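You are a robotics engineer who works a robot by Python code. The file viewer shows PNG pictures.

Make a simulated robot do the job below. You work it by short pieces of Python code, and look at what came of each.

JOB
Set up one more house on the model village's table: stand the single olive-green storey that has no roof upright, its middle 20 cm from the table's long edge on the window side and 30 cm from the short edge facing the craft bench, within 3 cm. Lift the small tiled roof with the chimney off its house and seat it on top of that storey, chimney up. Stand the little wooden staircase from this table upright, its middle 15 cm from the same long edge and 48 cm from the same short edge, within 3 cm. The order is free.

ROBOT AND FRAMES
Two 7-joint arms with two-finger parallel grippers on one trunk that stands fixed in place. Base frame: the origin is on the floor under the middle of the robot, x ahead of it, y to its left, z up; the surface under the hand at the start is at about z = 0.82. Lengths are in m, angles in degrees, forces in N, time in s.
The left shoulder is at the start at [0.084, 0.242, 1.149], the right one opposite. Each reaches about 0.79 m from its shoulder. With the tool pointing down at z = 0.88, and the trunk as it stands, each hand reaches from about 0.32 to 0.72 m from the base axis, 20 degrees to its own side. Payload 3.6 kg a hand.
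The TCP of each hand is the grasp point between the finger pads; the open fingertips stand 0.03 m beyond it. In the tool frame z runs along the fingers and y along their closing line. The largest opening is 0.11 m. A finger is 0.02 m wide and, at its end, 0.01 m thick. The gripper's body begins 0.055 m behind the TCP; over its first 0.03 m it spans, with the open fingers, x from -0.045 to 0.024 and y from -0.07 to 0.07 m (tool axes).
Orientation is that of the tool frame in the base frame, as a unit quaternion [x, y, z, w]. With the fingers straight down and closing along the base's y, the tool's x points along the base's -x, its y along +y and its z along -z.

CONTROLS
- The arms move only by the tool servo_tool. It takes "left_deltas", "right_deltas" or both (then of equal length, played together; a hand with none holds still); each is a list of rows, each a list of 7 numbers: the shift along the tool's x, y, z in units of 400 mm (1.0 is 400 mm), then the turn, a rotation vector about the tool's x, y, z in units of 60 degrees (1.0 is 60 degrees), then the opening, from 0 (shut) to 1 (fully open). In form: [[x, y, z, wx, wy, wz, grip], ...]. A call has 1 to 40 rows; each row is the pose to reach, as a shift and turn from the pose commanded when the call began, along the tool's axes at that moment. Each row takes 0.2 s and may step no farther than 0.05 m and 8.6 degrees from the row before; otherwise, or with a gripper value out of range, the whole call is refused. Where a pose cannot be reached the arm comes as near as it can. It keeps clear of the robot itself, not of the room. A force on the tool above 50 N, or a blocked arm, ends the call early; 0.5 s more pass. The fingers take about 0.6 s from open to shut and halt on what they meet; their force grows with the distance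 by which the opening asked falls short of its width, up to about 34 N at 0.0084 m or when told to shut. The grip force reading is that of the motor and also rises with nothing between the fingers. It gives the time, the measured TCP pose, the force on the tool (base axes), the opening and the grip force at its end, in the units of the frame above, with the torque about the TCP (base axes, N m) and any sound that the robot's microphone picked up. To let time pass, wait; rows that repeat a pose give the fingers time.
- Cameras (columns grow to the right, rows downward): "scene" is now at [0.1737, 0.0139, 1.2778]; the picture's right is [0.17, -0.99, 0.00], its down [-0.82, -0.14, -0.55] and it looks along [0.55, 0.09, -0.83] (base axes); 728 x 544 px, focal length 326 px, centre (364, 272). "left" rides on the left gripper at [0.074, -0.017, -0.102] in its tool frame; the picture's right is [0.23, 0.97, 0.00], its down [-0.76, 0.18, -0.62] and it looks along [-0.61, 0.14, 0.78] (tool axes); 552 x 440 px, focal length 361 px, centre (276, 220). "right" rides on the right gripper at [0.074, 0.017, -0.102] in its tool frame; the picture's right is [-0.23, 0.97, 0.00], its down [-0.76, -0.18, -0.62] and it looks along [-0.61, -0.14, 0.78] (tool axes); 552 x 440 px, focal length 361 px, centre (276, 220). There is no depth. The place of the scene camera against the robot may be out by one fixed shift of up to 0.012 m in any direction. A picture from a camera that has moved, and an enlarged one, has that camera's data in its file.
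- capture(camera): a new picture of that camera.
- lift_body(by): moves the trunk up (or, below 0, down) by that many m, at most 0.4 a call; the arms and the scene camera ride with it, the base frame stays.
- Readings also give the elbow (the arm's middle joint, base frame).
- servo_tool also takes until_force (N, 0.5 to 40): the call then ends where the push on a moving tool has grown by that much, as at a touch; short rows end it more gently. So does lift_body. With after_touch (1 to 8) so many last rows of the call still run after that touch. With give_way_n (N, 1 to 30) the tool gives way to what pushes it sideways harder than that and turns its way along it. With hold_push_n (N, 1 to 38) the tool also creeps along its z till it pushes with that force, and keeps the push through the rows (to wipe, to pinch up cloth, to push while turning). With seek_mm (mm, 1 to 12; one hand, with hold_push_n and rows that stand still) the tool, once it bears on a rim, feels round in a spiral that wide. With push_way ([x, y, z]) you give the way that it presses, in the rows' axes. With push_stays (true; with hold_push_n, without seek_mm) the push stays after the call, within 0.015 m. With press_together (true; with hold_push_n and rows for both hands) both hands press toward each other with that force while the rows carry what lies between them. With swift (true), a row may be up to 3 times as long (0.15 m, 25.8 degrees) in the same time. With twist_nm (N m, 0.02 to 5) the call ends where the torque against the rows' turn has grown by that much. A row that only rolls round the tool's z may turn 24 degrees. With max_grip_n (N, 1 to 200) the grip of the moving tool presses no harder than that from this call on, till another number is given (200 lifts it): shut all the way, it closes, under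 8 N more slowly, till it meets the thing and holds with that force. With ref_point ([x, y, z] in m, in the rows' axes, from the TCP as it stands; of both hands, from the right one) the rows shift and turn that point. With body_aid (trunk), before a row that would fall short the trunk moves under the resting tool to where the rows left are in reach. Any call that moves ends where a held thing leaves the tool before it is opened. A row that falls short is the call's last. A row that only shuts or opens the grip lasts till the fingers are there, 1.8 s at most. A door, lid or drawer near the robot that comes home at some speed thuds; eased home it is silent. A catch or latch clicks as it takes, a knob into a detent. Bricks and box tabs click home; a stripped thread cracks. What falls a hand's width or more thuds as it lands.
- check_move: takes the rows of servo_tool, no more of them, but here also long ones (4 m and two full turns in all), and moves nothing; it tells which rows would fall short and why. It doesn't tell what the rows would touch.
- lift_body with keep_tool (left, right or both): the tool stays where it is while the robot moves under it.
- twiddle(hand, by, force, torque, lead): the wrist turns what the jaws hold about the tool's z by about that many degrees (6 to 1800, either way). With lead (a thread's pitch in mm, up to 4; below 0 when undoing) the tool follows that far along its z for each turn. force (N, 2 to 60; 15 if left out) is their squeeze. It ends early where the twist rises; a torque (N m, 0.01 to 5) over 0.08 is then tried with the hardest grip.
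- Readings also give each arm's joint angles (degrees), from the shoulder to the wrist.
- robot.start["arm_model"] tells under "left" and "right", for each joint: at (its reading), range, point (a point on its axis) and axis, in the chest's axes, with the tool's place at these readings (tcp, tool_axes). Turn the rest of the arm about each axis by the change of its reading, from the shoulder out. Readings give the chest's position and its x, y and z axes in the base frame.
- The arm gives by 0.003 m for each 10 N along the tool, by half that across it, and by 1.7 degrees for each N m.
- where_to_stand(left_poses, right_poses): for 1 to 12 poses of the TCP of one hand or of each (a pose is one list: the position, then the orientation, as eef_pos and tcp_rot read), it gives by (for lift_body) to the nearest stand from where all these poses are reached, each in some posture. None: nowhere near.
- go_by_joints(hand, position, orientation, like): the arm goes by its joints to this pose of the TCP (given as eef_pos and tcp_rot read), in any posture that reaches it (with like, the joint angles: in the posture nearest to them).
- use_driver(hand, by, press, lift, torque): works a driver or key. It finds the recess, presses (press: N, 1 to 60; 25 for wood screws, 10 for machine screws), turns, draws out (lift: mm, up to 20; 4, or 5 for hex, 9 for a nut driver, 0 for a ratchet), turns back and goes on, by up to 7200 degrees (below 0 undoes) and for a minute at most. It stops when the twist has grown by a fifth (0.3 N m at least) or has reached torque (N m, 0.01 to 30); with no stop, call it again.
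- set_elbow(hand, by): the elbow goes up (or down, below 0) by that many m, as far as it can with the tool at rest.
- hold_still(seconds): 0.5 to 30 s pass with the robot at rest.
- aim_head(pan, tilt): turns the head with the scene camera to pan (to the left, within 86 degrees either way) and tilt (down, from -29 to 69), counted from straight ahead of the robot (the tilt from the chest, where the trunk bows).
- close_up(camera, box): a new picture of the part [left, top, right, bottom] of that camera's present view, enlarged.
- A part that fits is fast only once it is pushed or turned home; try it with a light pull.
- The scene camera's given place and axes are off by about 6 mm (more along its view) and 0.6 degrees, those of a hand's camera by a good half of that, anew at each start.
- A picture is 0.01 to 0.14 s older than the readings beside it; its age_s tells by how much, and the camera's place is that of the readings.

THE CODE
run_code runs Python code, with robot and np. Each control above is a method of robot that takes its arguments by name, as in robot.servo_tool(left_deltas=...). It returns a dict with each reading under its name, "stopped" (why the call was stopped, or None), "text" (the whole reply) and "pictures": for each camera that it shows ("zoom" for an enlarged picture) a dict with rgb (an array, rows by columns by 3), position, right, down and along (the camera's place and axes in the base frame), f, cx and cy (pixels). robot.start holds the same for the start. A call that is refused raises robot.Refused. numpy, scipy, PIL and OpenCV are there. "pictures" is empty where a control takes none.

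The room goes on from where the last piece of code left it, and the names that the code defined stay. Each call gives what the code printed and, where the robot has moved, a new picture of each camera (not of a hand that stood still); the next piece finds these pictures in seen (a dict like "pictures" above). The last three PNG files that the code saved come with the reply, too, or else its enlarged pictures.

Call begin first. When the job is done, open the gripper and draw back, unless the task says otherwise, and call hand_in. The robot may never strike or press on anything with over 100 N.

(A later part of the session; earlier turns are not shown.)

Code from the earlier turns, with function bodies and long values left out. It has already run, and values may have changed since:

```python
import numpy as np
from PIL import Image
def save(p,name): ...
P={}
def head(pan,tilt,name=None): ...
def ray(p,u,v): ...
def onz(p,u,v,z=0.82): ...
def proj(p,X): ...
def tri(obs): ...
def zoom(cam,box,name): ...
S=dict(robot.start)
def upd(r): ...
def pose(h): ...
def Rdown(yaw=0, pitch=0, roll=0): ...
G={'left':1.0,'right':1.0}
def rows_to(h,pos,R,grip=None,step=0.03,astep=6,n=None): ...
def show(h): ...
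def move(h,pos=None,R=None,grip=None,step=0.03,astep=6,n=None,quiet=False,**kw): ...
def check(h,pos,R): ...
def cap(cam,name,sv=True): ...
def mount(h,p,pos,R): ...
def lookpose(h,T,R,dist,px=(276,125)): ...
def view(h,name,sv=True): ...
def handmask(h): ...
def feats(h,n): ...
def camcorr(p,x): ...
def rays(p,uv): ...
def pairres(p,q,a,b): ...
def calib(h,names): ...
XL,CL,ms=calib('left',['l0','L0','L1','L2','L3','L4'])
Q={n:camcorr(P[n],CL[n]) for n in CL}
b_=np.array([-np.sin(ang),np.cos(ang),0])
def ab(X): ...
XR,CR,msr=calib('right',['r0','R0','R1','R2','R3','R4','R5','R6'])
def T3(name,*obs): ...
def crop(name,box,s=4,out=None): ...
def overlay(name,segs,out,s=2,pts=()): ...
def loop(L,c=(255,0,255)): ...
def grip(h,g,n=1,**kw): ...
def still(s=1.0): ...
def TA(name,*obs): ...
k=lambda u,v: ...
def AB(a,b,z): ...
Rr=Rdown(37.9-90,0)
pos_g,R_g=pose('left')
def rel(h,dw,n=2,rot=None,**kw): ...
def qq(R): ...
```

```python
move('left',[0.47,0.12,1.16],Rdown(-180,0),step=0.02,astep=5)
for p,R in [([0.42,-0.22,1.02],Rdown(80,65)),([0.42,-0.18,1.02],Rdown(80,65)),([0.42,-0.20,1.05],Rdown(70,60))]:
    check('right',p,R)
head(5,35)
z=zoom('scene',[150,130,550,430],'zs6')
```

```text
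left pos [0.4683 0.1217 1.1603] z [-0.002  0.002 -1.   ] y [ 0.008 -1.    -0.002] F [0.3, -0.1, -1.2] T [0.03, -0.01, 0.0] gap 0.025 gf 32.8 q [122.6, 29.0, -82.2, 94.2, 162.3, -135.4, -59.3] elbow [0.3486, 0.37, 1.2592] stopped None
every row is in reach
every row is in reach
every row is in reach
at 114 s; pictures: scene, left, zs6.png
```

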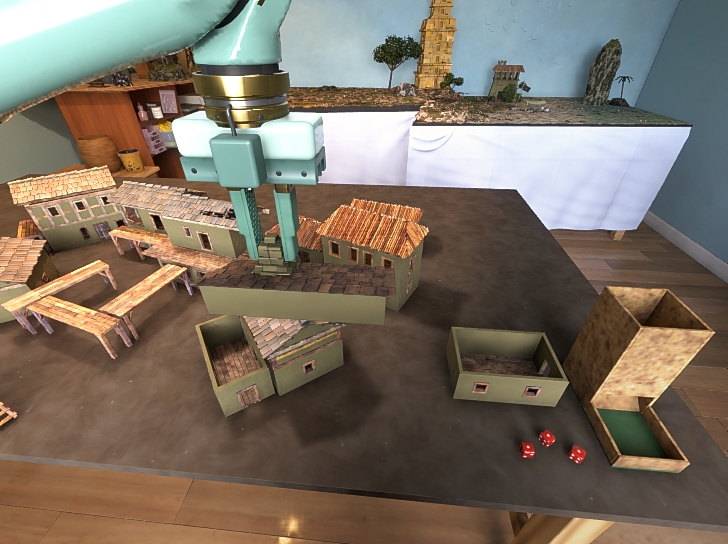

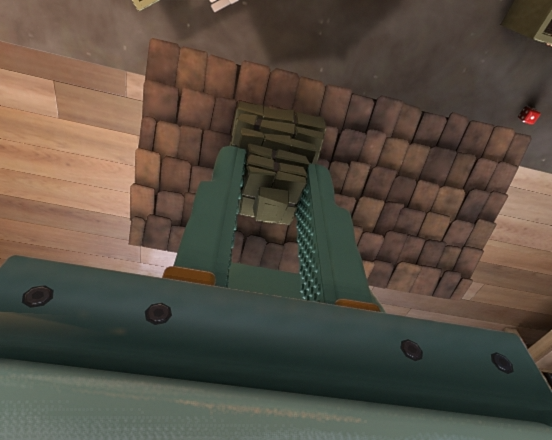

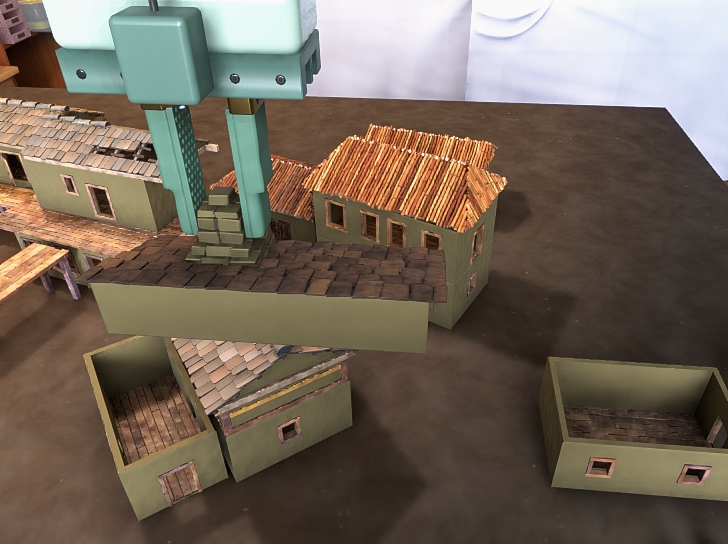

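```python
move('right',[0.40,-0.27,1.12],Rdown(50,30),quiet=True)
move('right',[0.40,-0.20,1.04],Rdown(75,72))
view('right','R15');Q['R15']=camcorr(P['R15'],XR)
u,v=proj(Q['R15'],[0.455,0.09,1.095]);print(u,v)
z=zoom('right',[int(u-90),max(0,int(v-72)),int(u+90),max(0,int(v-72))+144],'zR15');Q['zR15']=camcorr(z,XR)
```

```text
right pos [ 0.4007 -0.2     1.04  ] z [ 0.2531  0.9196 -0.3005] y [-0.964   0.266   0.0022] F [-0.5, 0.2, -0.1] T [0.0, -0.02, -0.02] gap 0.1096 gf 0.0 q [115.2, 86.9, -116.8, 130.7, 163.8, -35.5, -70.0] elbow [0.1305, -0.5533, 1.1507] stopped None
327.3432968197481 162.11008749214704
at 118 s; pictures: scene, right, R15.png, zR15.png
```

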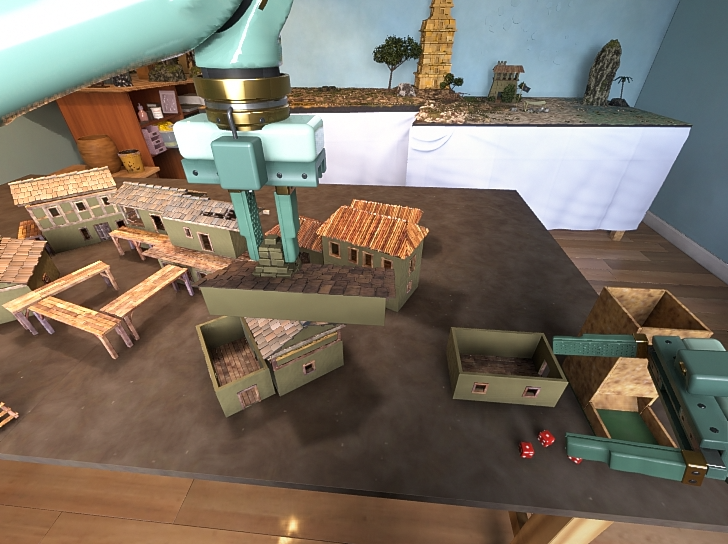

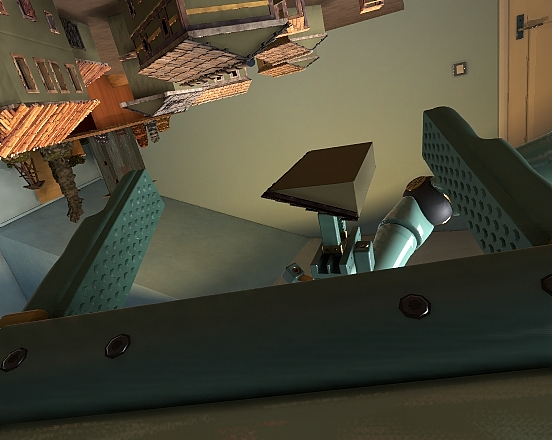

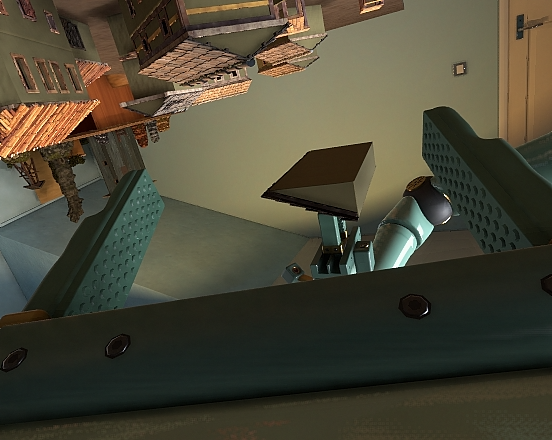

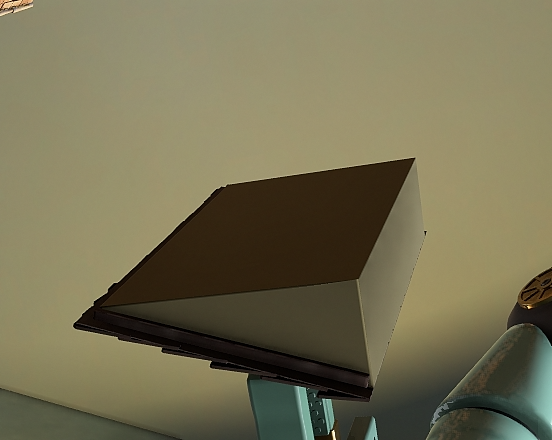

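```python
Q['zs6']=P['zs6']
pl,Rl=pose('left')
zb=pl[2]-(pos_g[2]-0.8855)
for nm,uv in [('back -y',(358,279)),('back +y',(415,158)),('front -y',(103,305)),('front +y',(227,186))]:
    X=onz(Q['zR15'],*uv,z=zb);print(nm,X,X-pl)
for nm,uv in [('back -y',(425,352)),('back +y',(108,333))]:
    X=onz(Q['zs6'],*uv,z=zb);print(nm,X,X-pl)
A=T3('back -y',('zR15',358,279),('zs6',425,352));B=T3('back +y',('zR15',415,158),('zs6',108,333));print(A-pl,B-pl,np.linalg.norm(A-B))
move('right',[0.40,-0.30,1.12],Rdown(40,25),quiet=True)
move('right',[0.43,-0.30,1.12],Rdown(0,0))
check('left',[0.485,0.04,0.886],Rdown(180,0))
```

```text
back -y [ 0.4117 -0.0023  1.0933] [-0.0566 -0.1239 -0.0669]
back +y [0.4107 0.1593 1.0933] [-0.0576  0.0377 -0.0669]
front -y [0.4928 0.0004 1.0933] [ 0.0245 -0.1212 -0.0669]
front +y [0.4919 0.1599 1.0933] [ 0.0236  0.0383 -0.0669]
back -y [0.4211 0.0102 1.0933] [-0.0472 -0.1114 -0.0669]
back +y [0.4205 0.1815 1.0933] [-0.0478  0.0599 -0.0669]
back -y [0.4148 0.0105 1.098 ] err [[-2.1, 2.9], [-0.8, 1.9]]
back +y [0.4139 0.1775 1.0978] err [[-2.3, 2.5], [-1.1, 2.5]]
[-0.0535 -0.1111 -0.0622] [-0.0544  0.0559 -0.0624] 0.16698669816335623
right pos [ 0.4283 -0.301   1.1206] z [-0.004  0.    -1.   ] y [ 0.004  1.    -0.   ] F [0.0, -0.2, 1.1] T [-0.01, 0.03, 0.01] gap 0.1096 gf 0.1 q [147.2, 59.3, -117.1, 111.9, 155.6, -117.3, 87.7] elbow [0.2199, -0.4952, 1.2713] stopped None
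every row is in reach
at 123 s; pictures: scene, right
```

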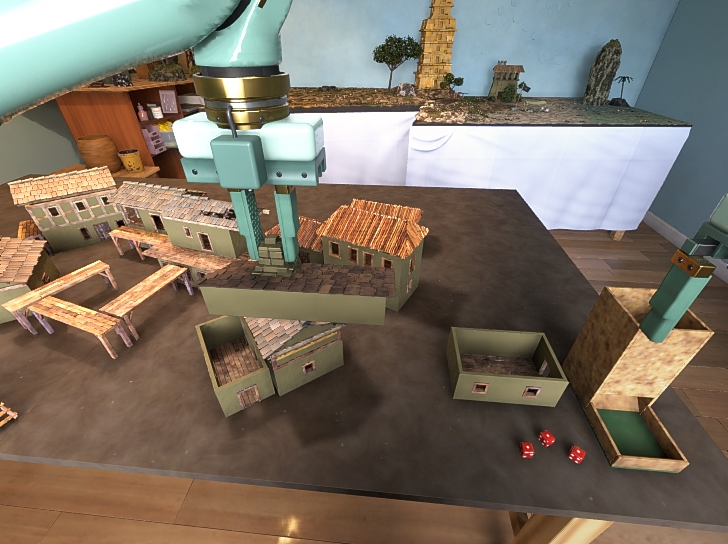

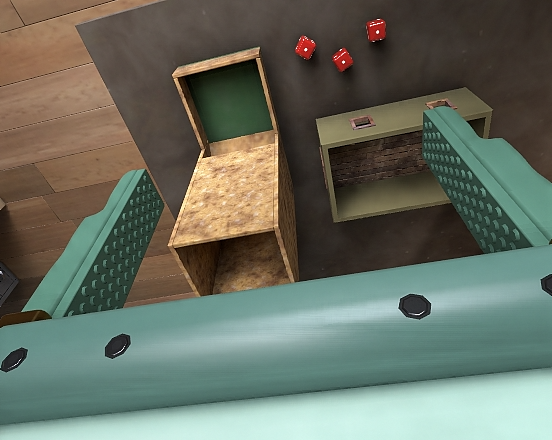

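```python
check('left',[0.465,0.01,0.886],Rdown(180,0))
print(robot.where_to_stand(right_poses=[[0.465,0.01,0.886,0,1,0,0]])['text'])
head(0,55)
move('left',[0.465,0.01,1.06],Rdown(180,0),step=0.02)
move('left',[0.465,0.01,0.93],Rdown(180,0),step=0.02)
```

```text
every row is in reach
by: 0.0
left pos [0.4665 0.0096 1.0607] z [-0.004  0.004 -1.   ] y [-0.    -1.    -0.004] F [-0.9, -0.7, -0.3] T [0.01, -0.06, -0.03] gap 0.025 gf 32.3 q [108.9, 13.0, -81.8, 92.3, 142.2, -124.1, -56.1] elbow [0.3932, 0.2837, 1.1985] stopped None
left pos [0.4645 0.0088 0.9301] z [ 0.  0. -1.] y [-0.006 -1.     0.   ] F [-0.9, -0.2, -0.8] T [0.05, 0.0, 0.01] gap 0.025 gf 32.7 q [91.1, 14.0, -84.0, 95.8, 120.1, -116.0, -60.7] elbow [0.3922, 0.2885, 1.1] stopped None
at 128 s; pictures: scene, left
```

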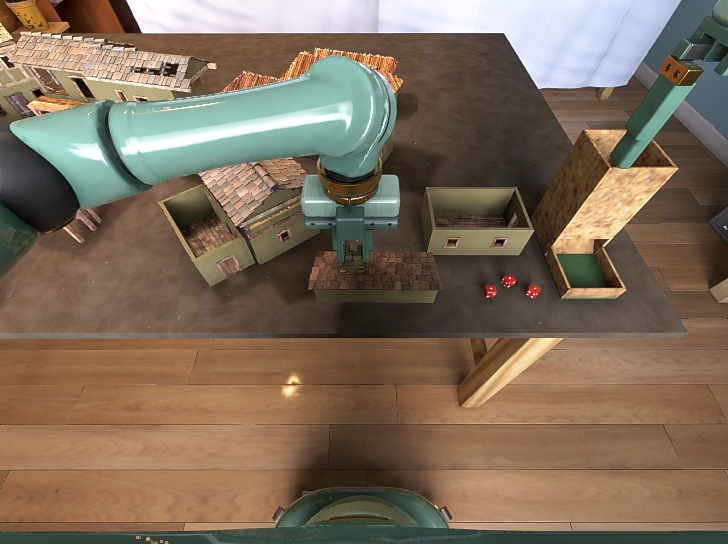

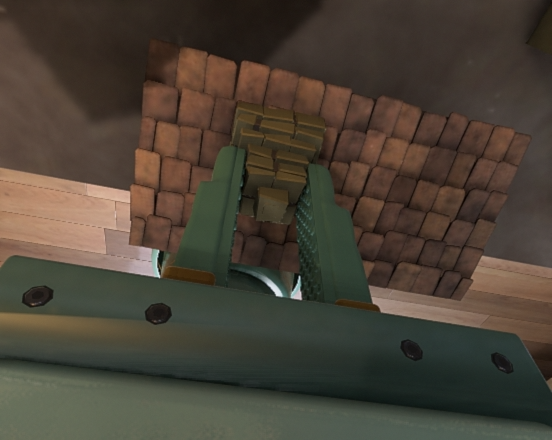

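```python
upd(robot.set_elbow(hand='left',by=0.06));show('left')
move('left',[0.465,0.01,0.896],Rdown(180,0),step=0.012)
move('left',[0.465,0.01,0.878],Rdown(180,0),step=0.002,until_force=2)
r=still(1.0);print(S['left_mean force'])
```

```text
left pos [0.4645 0.009  0.9304] z [ 0.002  0.002 -1.   ] y [-0.006 -1.    -0.002] F [0.0, -0.1, -1.5] T [-0.03, -0.03, -0.03] gap 0.025 gf 32.5 q [101.7, 14.0, -96.3, 96.0, 121.7, -101.0, -67.2] elbow [0.3944, 0.2899, 1.1514] stopped None
left pos [0.4641 0.0093 0.8948] z [-0.002 -0.008 -1.   ] y [ 0.002 -1.     0.008] F [0.2, -0.2, -0.9] T [0.01, 0.01, -0.03] gap 0.025 gf 32.4 q [97.0, 14.1, -97.1, 95.3, 116.2, -98.3, -68.1] elbow [0.3937, 0.2893, 1.1248] stopped None
left pos [0.4646 0.0093 0.8846] z [-0.002 -0.    -1.   ] y [ 0.002 -1.    -0.   ] F [0.0, 1.1, 0.0] T [-0.03, 0.01, 0.02] gap 0.0248 gf 32.2 q [96.0, 13.7, -97.7, 94.5, 114.9, -98.1, -68.4] elbow [0.3939, 0.2854, 1.1175] stopped stopped in row 8 (left hand): the force on the tool changed by as much as was asked; the commanded pose now lies on the row's line, as far along as the tool got
left meanF [0.5, 0.5, -1.3] T [0.01, -0.04, 0.0] gap 0.0248
right meanF [0.3, -0.5, 0.4] T [-0.01, -0.01, -0.04] gap 0.1096
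[0.0, -0.19, -0.53]
at 132 s; pictures: scene, left
```

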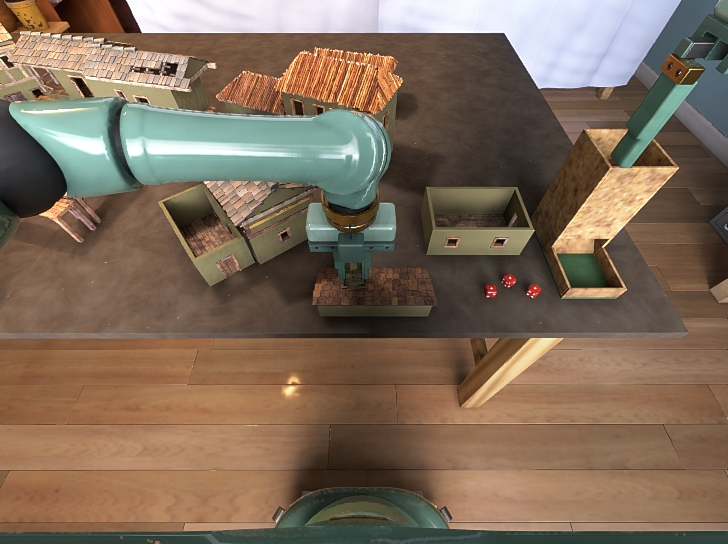

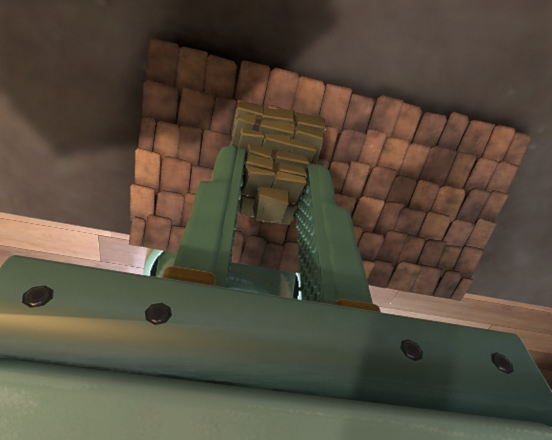

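```python
upd(robot.servo_tool(left_deltas=[[0,0,0,0,0,0,g] for g in (0.2,0.27,0.35,0.5,0.5)]));G['left']=0.5;show('left')
move('left',[0.465,0.01,1.0],Rdown(180,0),step=0.02)
view('left','L10');Q['L10']=camcorr(P['L10'],XL)
move('left',[0.45,0.10,1.10],Rdown(-130,0),quiet=True)
move('left',[0.42,0.38,1.10],Rdown(-20,0),grip=1.0)
z=zoom('scene',[290,230,470,350],'zs7');Q['zs7']=z
```

```text
left pos [0.4647 0.0096 0.8844] z [ 0.004 -0.002 -1.   ] y [ 0.002 -1.     0.002] F [0.6, 0.2, 0.2] T [-0.02, 0.03, 0.02] gap 0.0554 gf 0.0 q [95.9, 13.9, -97.7, 94.9, 114.3, -97.9, -68.3] elbow [0.3918, 0.2854, 1.1194] stopped None
left pos [0.4646 0.0102 1.0003] z [ 0.     0.006 -1.   ] y [-0.008 -1.    -0.006] F [0.2, 0.6, -0.3] T [0.01, 0.03, 0.04] gap 0.0554 gf 0.0 q [110.0, 14.1, -93.7, 95.4, 133.0, -106.7, -65.6] elbow [0.3907, 0.2898, 1.1966] stopped None
left pos [0.4193 0.3788 1.1007] z [-0.0059  0.0011 -1.    ] y [ 0.3466  0.938  -0.0011] F [-0.1, 0.8, 0.3] T [-0.02, 0.0, -0.01] gap 0.1102 gf 0.0 q [148.9, 71.0, -120.6, 110.8, 152.7, -124.3, 60.6] elbow [0.1809, 0.5295, 1.2342] stopped None
at 142 s; pictures: scene, left, L10.png, zs7.png
```

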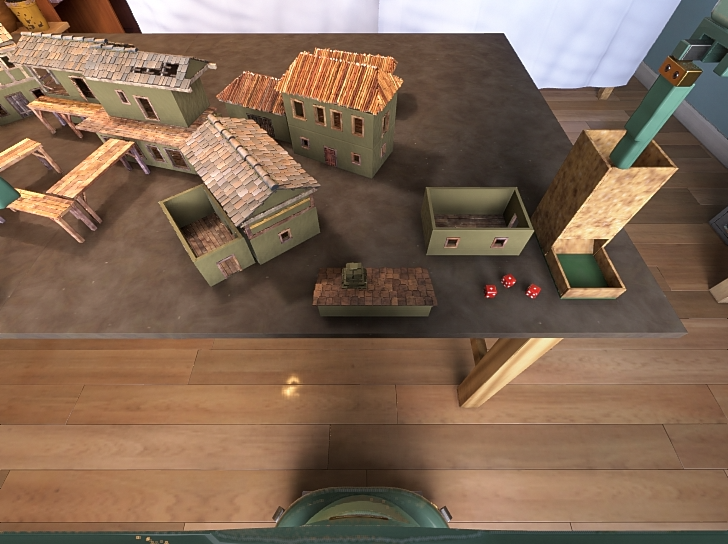

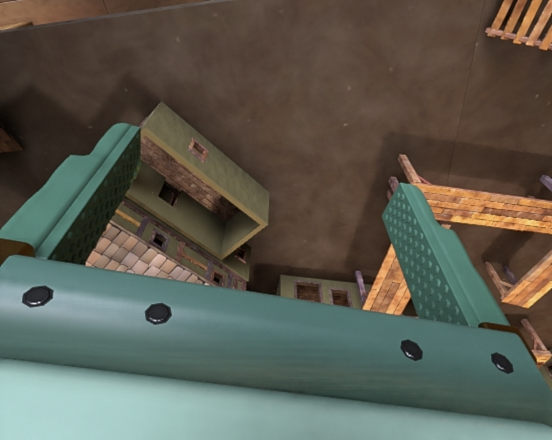

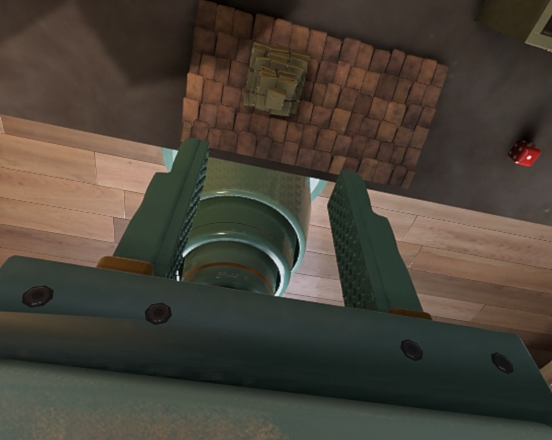

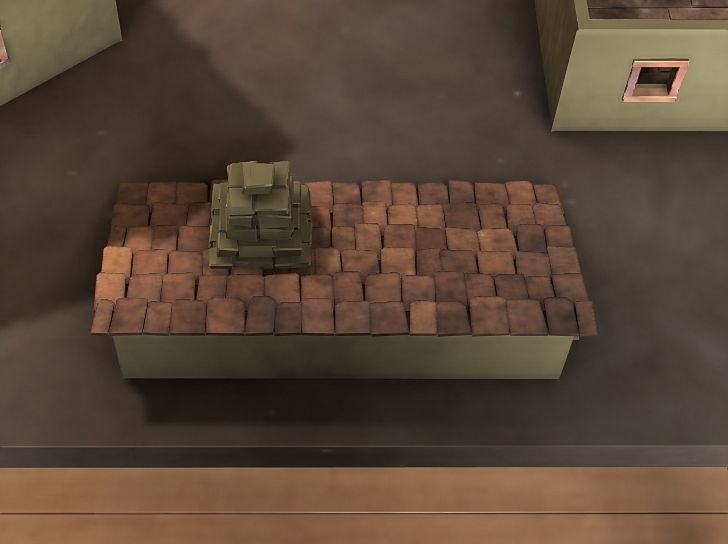

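```python
print('roof back corners',onz(z,123,378),onz(z,560,379),'storey NL',onz(z,552,131))
z=zoom('scene',[410,175,550,280],'zs8');Q['zs8']=z
move('right',[0.45,-0.10,1.10],Rdown(0,0),quiet=True)
move('right',[0.42,-0.02,1.02],Rdown(0,0),grip=0.5)
view('right','R16');Q['R16']=camcorr(P['R16'],XR)
```

```text
roof back corners [0.4143 0.0681 0.82  ] [ 0.4136 -0.1017  0.82  ] storey NL [ 0.5356 -0.1121  0.82  ]
right pos [ 0.4203 -0.0208  1.0191] z [ 0.002  0.002 -1.   ] y [0.002 1.    0.002] F [0.1, -0.2, -0.1] T [-0.03, -0.03, -0.02] gap 0.0547 gf 0.0 q [129.4, 14.1, -110.6, 106.4, 139.1, -84.4, 107.5] elbow [0.3576, -0.291, 1.2895] stopped None
at 145 s; pictures: scene, right, zs8.png, R16.png
```

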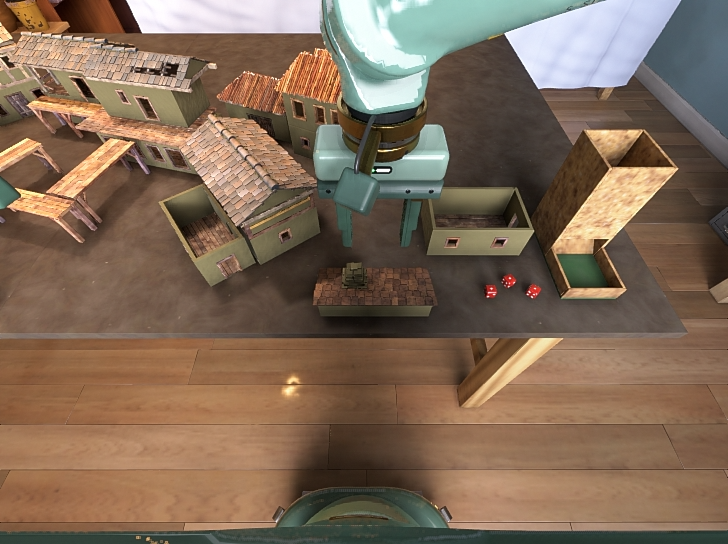

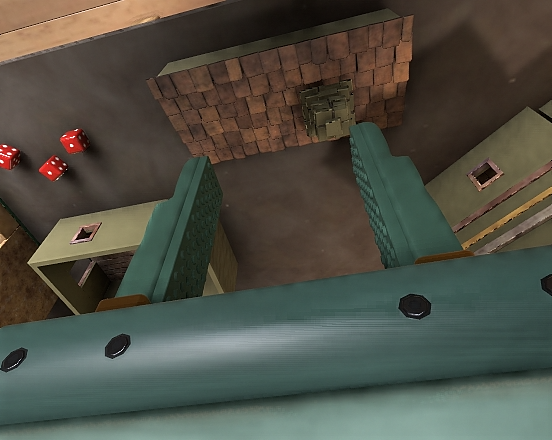

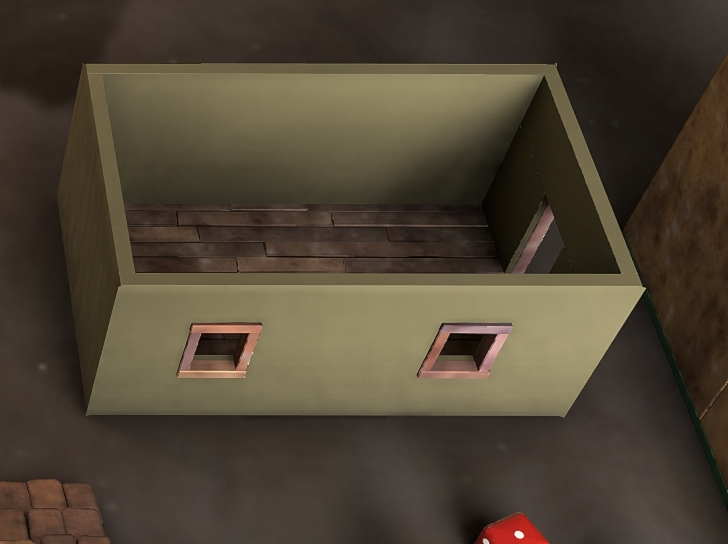

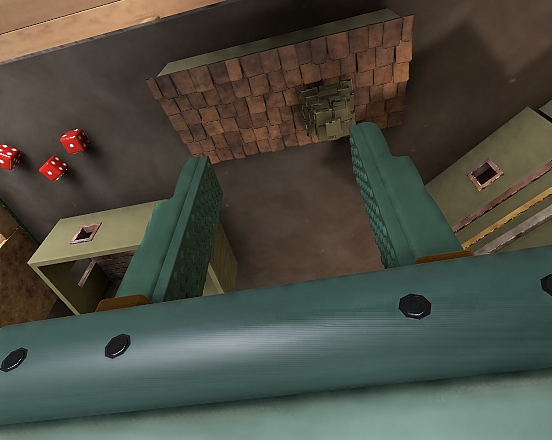

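```python
z=Q['zs8']
print('storey bot',onz(z,87,414),onz(z,565,416))
for zz in(0.885,0.887):
  print('storey top',np.array([onz(z,*uv,z=zz) for uv in [(119,286),(646,288),(556,65),(84,64),(135,273),(621,274)]]))
print('R16 roof',onz(Q['R16'],168,63),onz(Q['R16'],387,9),'storey',onz(Q['R16'],61,219),onz(Q['R16'],27,263,0.885))
move('right',[0.4645,0.009,0.95],Rdown(0,0))
view('right','R17',False);Q['R17']=camcorr(P['R17'],XR)
z=zoom('right',[210,50,350,162],'zR17');Q['zR17']=camcorr(z,XR)
```

```text
storey bot [ 0.5362 -0.1123  0.82  ] [ 0.5351 -0.2769  0.82  ]
storey top [[ 0.5362 -0.1121  0.885 ]
 [ 0.5352 -0.277   0.885 ]
 [ 0.6393 -0.277   0.885 ]
 [ 0.64   -0.1126  0.885 ]
 [ 0.5417 -0.1178  0.885 ]
 [ 0.5411 -0.2709  0.885 ]]
storey top [[ 0.5344 -0.1115  0.887 ]
 [ 0.5334 -0.2756  0.887 ]
 [ 0.637  -0.2756  0.887 ]
 [ 0.6377 -0.112   0.887 ]
 [ 0.5399 -0.1172  0.887 ]
 [ 0.5393 -0.2695  0.887 ]]
R16 roof [ 0.4089 -0.1072  0.82  ] [0.4097 0.0632 0.82  ] storey [ 0.5307 -0.2823  0.82  ] [ 0.5308 -0.2836  0.885 ]
right pos [0.4658 0.0103 0.9499] z [ 0.  0. -1.] y [-0.006  1.     0.   ] F [0.0, 0.9, -0.7] T [0.0, 0.01, -0.03] gap 0.0547 gf 0.1 q [118.5, 6.6, -113.4, 92.8, 131.6, -81.8, 102.2] elbow [0.3856, -0.25, 1.2343] stopped None
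at 146 s; pictures: scene, right, zR17.png
```

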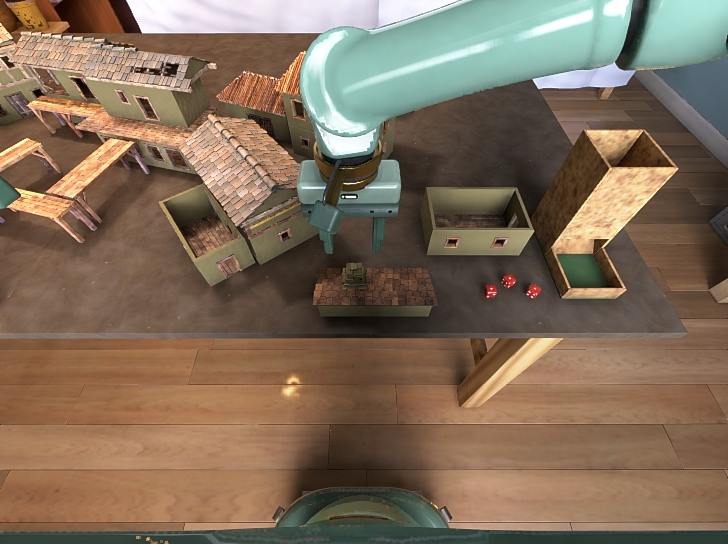

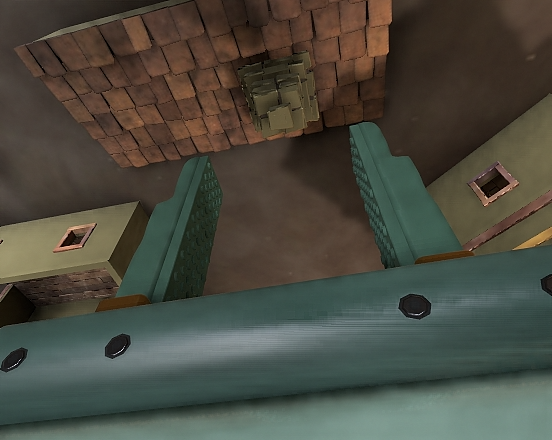

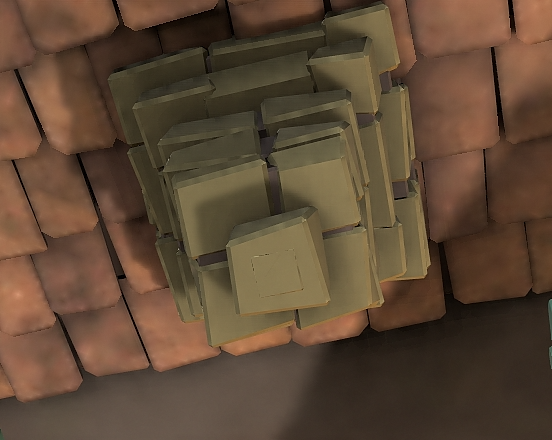

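```python
X=onz(Q['zR17'],277,275,0.8785);print(X)
gp=np.array([X[0],X[1],0.885])
move('right',gp+[0,0,0.025],Rdown(0,0),step=0.02)
move('right',gp,Rdown(0,0),step=0.008,until_force=3)
view('right','R18');Q['R18']=camcorr(P['R18'],XR)
```

```text
[0.4659 0.01   0.8785]
right pos [0.4662 0.0098 0.9113] z [ 0.002  0.    -1.   ] y [-0.004  1.    -0.   ] F [0.4, -0.3, -0.1] T [0.02, -0.01, 0.0] gap 0.0547 gf 0.1 q [114.2, 6.0, -115.4, 92.4, 126.0, -78.2, 102.3] elbow [0.3933, -0.2486, 1.2099] stopped None
right pos [0.4641 0.0081 0.8845] z [ 0.002 -0.    -1.   ] y [0.004 1.    0.   ] F [0.8, 0.0, -0.4] T [0.05, -0.03, 0.02] gap 0.0547 gf 0.0 q [111.2, 5.3, -116.9, 91.3, 122.5, -76.0, 102.5] elbow [0.3916, -0.2462, 1.1959] stopped None
at 148 s; pictures: scene, right, R18.png
```

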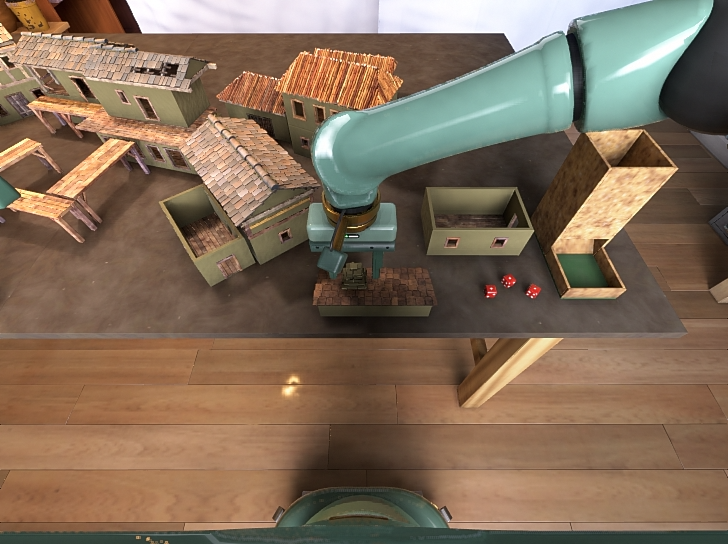

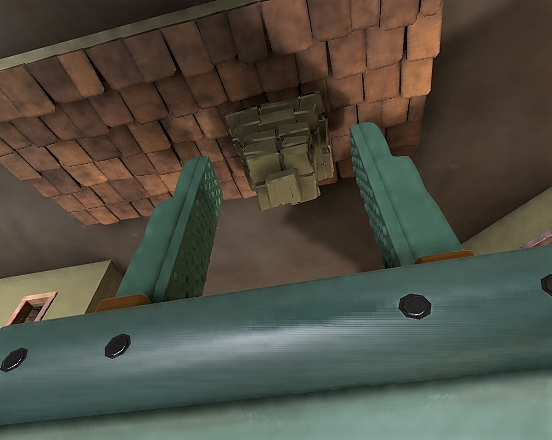

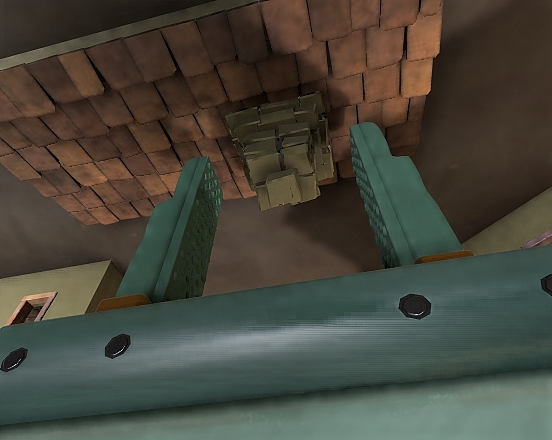

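```python
upd(robot.servo_tool(right_deltas=[[0,0,0,0,0,0,g] for g in (0.42,0.36,0.32,0.28,0.24,0.2)]));G['right']=0.2
grip('right',0.0,3)
pos_g2,R_g2=pose('right')
z=zoom('scene',[290,230,470,350],'zs9');Q['zs9']=z
view('right','R19',False)
move('right',pos_g2+[0,0,0.02],Rdown(0,0),step=0.007)
move('right',pos_g2+[0,0,0.10],Rdown(0,0),step=0.015)
view('right','R20',False)
Image.fromarray(np.hstack([P[n]['rgb'] for n in('R19','R20')]).astype(np.uint8)).save('cmp.png')
```

```text
right pos [0.4654 0.01   0.8869] z [-0.002 -0.004 -1.   ] y [ 0.004  1.    -0.004] F [-0.7, 0.6, 0.6] T [0.04, -0.04, -0.03] gap 0.0247 gf 32.4 q [111.1, 5.1, -116.8, 90.9, 123.0, -76.3, 102.3] elbow [0.3921, -0.2434, 1.1946] stopped None
right pos [0.4649 0.0101 0.9046] z [-0.    -0.004 -1.   ] y [ 0.004  1.    -0.004] F [0.0, 0.2, 0.0] T [-0.01, 0.0, 0.03] gap 0.0247 gf 32.1 q [113.5, 5.7, -115.7, 91.8, 125.5, -78.0, 102.6] elbow [0.3928, -0.2445, 1.2056] stopped None
right pos [0.4674 0.0098 0.987 ] z [-0.     0.006 -1.   ] y [-0.004  1.     0.006] F [-0.3, 0.2, -1.5] T [0.0, -0.01, 0.02] gap 0.0247 gf 32.3 q [122.1, 7.8, -111.1, 92.6, 136.6, -85.5, 101.9] elbow [0.3782, -0.2568, 1.2589] stopped None
at 153 s; pictures: scene, right, zs9.png, cmp.png
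```

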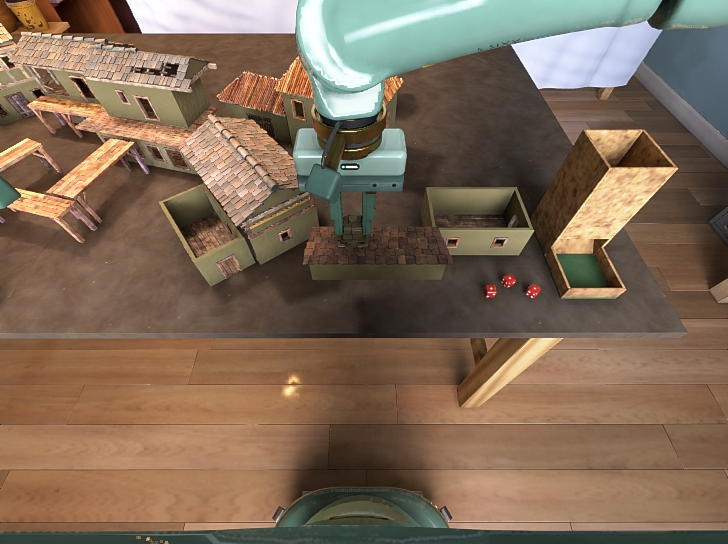

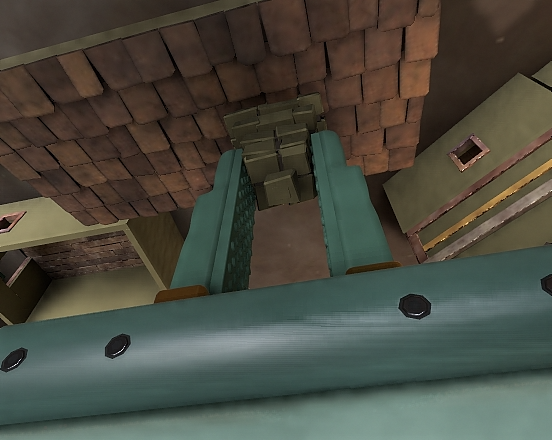

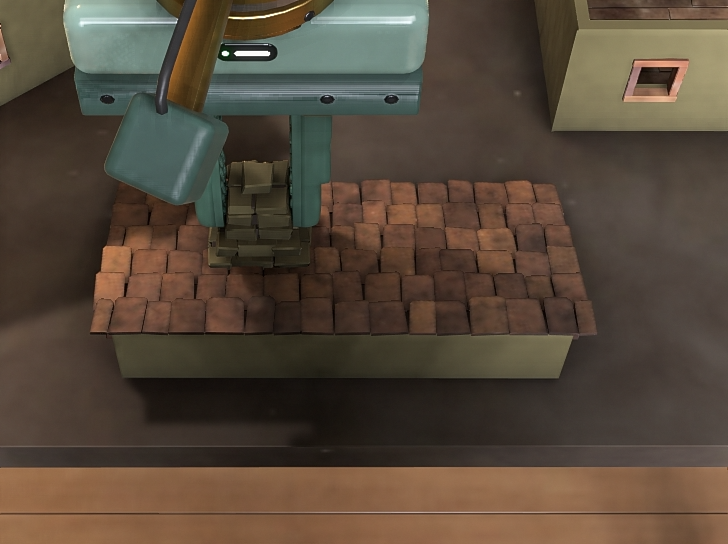

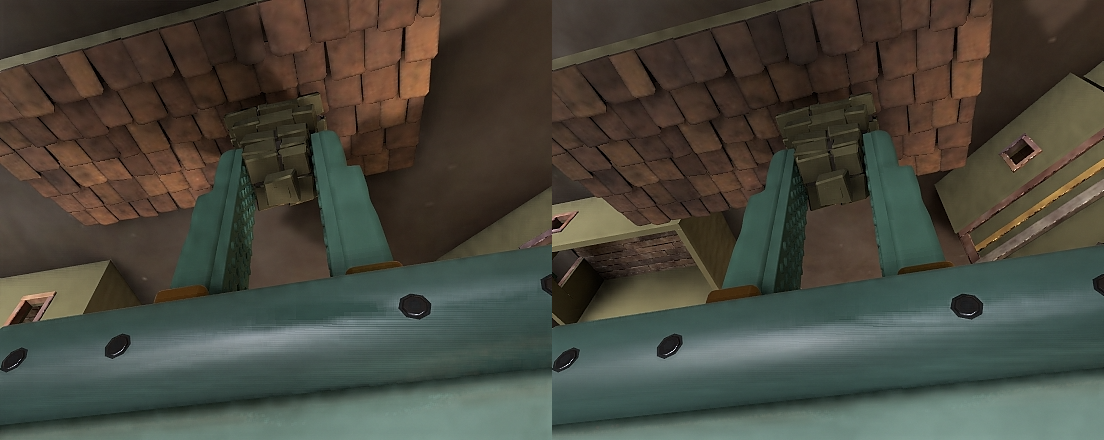

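```python
tp=np.array([0.5893,-0.169,0.9505])
move('right',tp+[0,0,0.036],Rdown(0,0),step=0.015)
move('right',tp+[0,0,0.01],Rdown(0,0),step=0.007)
z=zoom('scene',[410,175,550,280],'zs10');Q['zs10']=z
```

```text
right pos [ 0.5877 -0.171   0.9865] z [-0.002  0.    -1.   ] y [ 0.004  1.    -0.   ] F [1.5, 0.1, -0.7] T [0.0, 0.01, -0.01] gap 0.0247 gf 32.2 q [116.0, 26.3, -111.2, 75.9, 136.5, -96.2, 74.8] elbow [0.3703, -0.3533, 1.2183] stopped None
right pos [ 0.5906 -0.1675  0.9602] z [ 0.002 -0.002 -1.   ] y [-0.002  1.    -0.002] F [-1.0, 0.0, -1.0] T [0.01, -0.02, 0.01] gap 0.0247 gf 32.3 q [113.1, 25.7, -111.2, 75.7, 133.0, -93.2, 74.0] elbow [0.3731, -0.3525, 1.201] stopped None
at 158 s; pictures: scene, right, zs10.png
```

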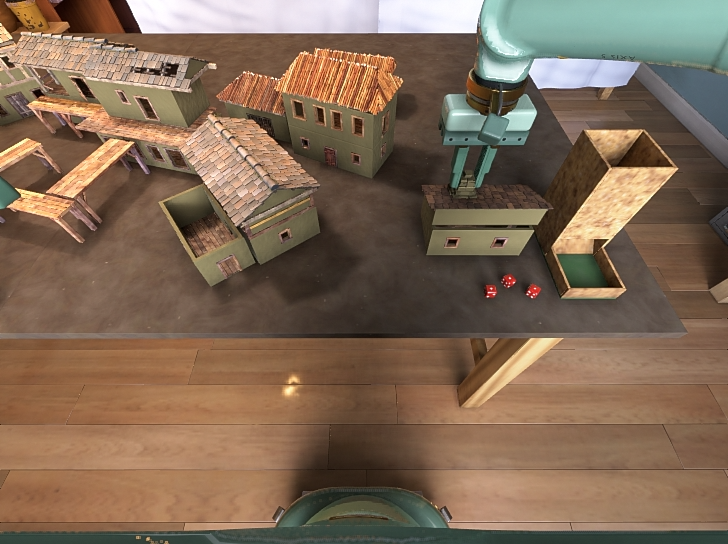

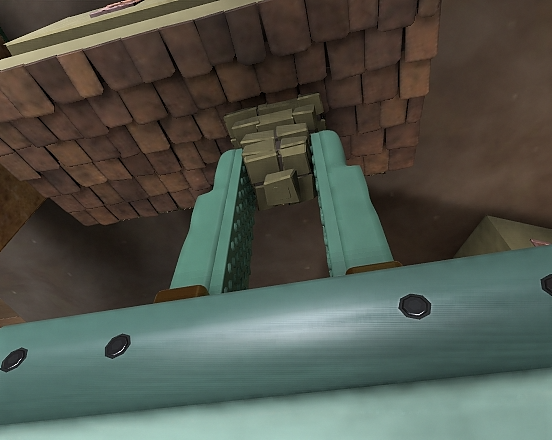

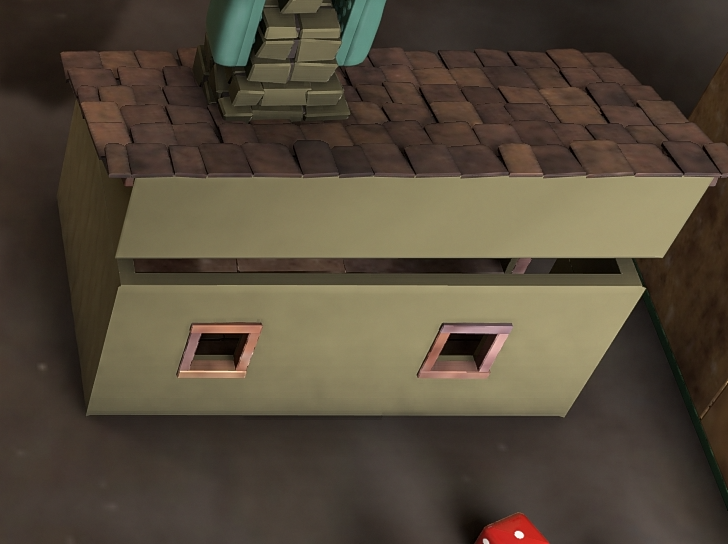

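```python
A,B=onz(z,116,258,0.895),onz(z,663,257,0.895);print(A,B,(A+B)/2,'storey near mid (0.5357,-0.1946)')
# small exact steps from the commanded pose
def nudge(h,dw,n=1,**kw):
    _,R=pose(h);d=R.inv().apply(dw)
    r=upd(robot.servo_tool(**{h+'_deltas':[list(map(float,np.r_[d*i/n/0.4,0,0,0,G[h]])) for i in range(1,n+1)]},**kw));show(h);return r
m=(A+B)/2
corr=np.array([0.5357+0.0025-m[0],-0.1946-m[1],0]);print(corr)
nudge('right',corr+[0,0,-0.004],n=2)
nudge('right',[0,0,-0.012],n=8,until_force=2)
z=zoom('scene',[410,175,550,280],'zs11');Q['zs11']=z
```

```text
[ 0.5388 -0.1096  0.895 ] [ 0.5391 -0.279   0.895 ] [ 0.5389 -0.1943  0.895 ] storey near mid (0.5357,-0.1946)
[-0.0007 -0.0003  0.    ]
right pos [ 0.5897 -0.1674  0.9573] z [ 0.002 -0.002 -1.   ] y [-0.002  1.    -0.002] F [0.1, 0.1, -1.4] T [0.03, 0.0, -0.01] gap 0.0247 gf 32.1 q [112.8, 25.8, -111.3, 75.9, 132.6, -92.8, 74.0] elbow [0.3744, -0.3535, 1.2023] stopped None
right pos [ 0.5891 -0.1684  0.9515] z [ 0.002 -0.004 -1.   ] y [-0.004  1.    -0.004] F [0.3, -0.2, 0.4] T [-0.01, -0.02, 0.01] gap 0.0247 gf 32.9 q [112.1, 25.8, -111.3, 75.9, 131.8, -92.3, 73.8] elbow [0.3722, -0.3519, 1.1961] stopped stopped in row 6 (right hand): the force on the tool changed by as much as was asked; the commanded pose now lies on the row's line, as far along as the tool got
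at 160 s; pictures: scene, right, zs11.png
```

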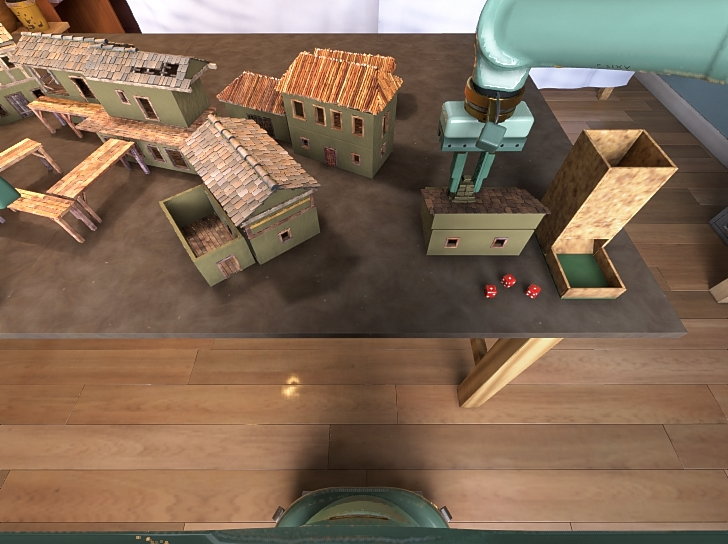

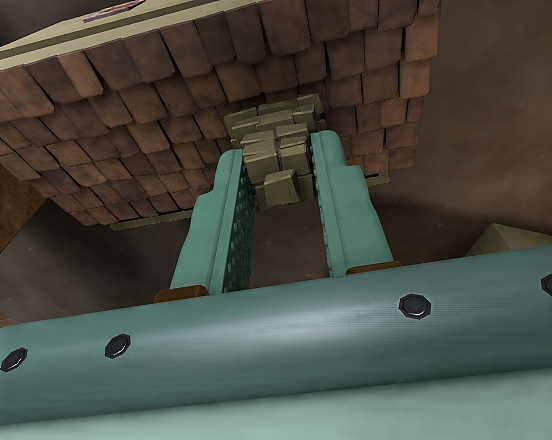

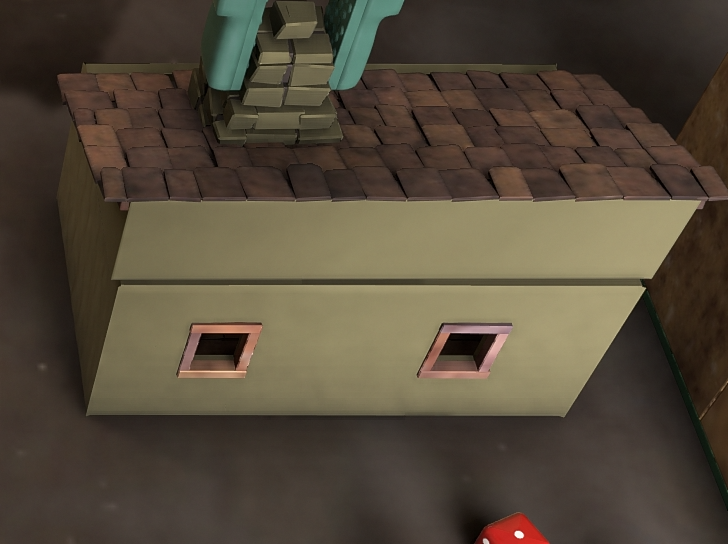

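```python
upd(robot.servo_tool(right_deltas=[[0,0,0,0,0,0,g] for g in (0.2,0.27,0.35,0.5,0.5)]));G['right']=0.5;show('right')
nudge('right',[0,0,0.12],n=6)
z=zoom('scene',[410,165,560,278],'zs12');Q['zs12']=z
view('right','R21',False);Q['R21']=camcorr(P['R21'],XR)
```

```text
right pos [ 0.5893 -0.1689  0.9512] z [ 0.    -0.004 -1.   ] y [-0.002  1.    -0.004] F [0.7, 0.0, -0.4] T [-0.01, 0.01, -0.02] gap 0.0552 gf 0.0 q [112.0, 25.7, -111.3, 75.6, 132.0, -92.6, 73.7] elbow [0.3722, -0.3519, 1.1961] stopped None
right pos [ 0.5893 -0.1679  1.0705] z [ 0.    -0.004 -1.   ] y [-0.002  1.    -0.004] F [0.2, -0.1, 0.4] T [-0.03, 0.03, 0.03] gap 0.0552 gf 0.1 q [123.6, 24.4, -109.2, 71.4, 147.1, -107.6, 77.3] elbow [0.3607, -0.3418, 1.258] stopped None
at 163 s; pictures: scene, right, zs12.png
```

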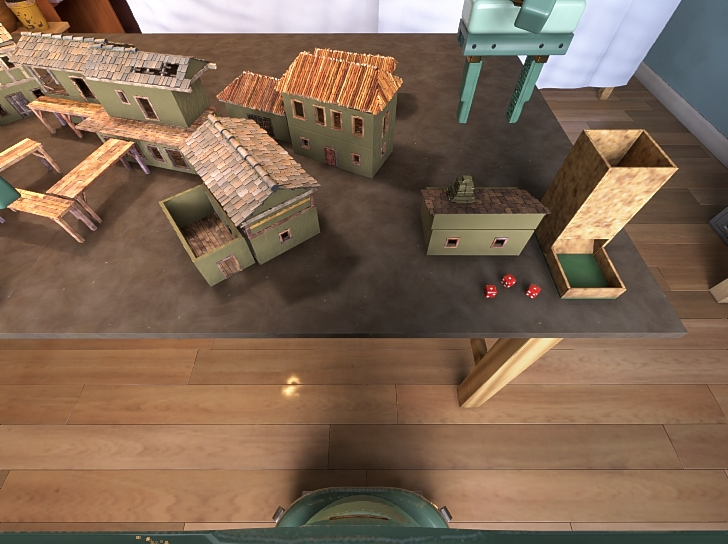

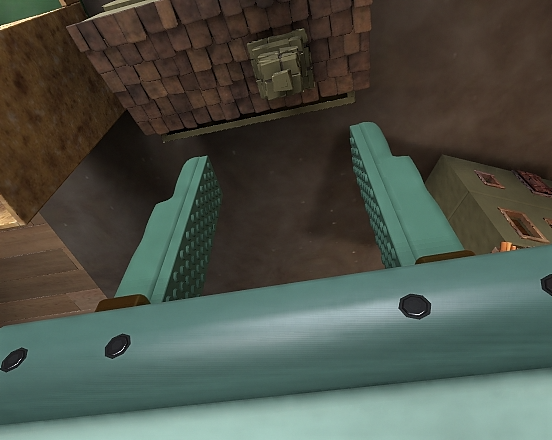

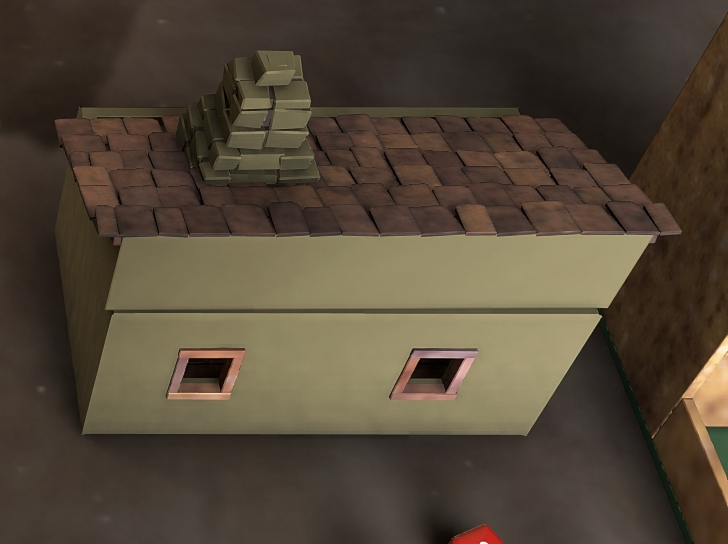

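```python
move('right',[0.50,-0.22,1.12],Rdown(0,0),quiet=True)
move('right',[0.43,-0.33,1.13],Rdown(0,0),grip=1.0)
head(55,48)
Ts=[0.42,0.665,0.85]
for i,(y,pt,d) in enumerate([(20,0,0.28),(90,10,0.28),(60,0,0.25)]):
    R=Rdown(y,pt);p=lookpose('left',Ts,R,d,px=(276,120));print(p);check('left',p,R)
```

```text
right pos [ 0.428  -0.3319  1.1302] z [ 0.002  0.    -1.   ] y [-0.002  1.    -0.   ] F [-0.1, -0.5, -0.2] T [0.02, 0.0, 0.01] gap 0.1098 gf 0.0 q [147.4, 63.1, -115.6, 109.5, 157.5, -123.6, 86.6] elbow [0.207, -0.5082, 1.2583] stopped None
[0.3914 0.6468 1.0068]
every row is in reach
[0.4273 0.6052 0.9987]
every row is in reach
[0.4132 0.644  0.9792]
every row is in reach
at 168 s; pictures: scene, right
```

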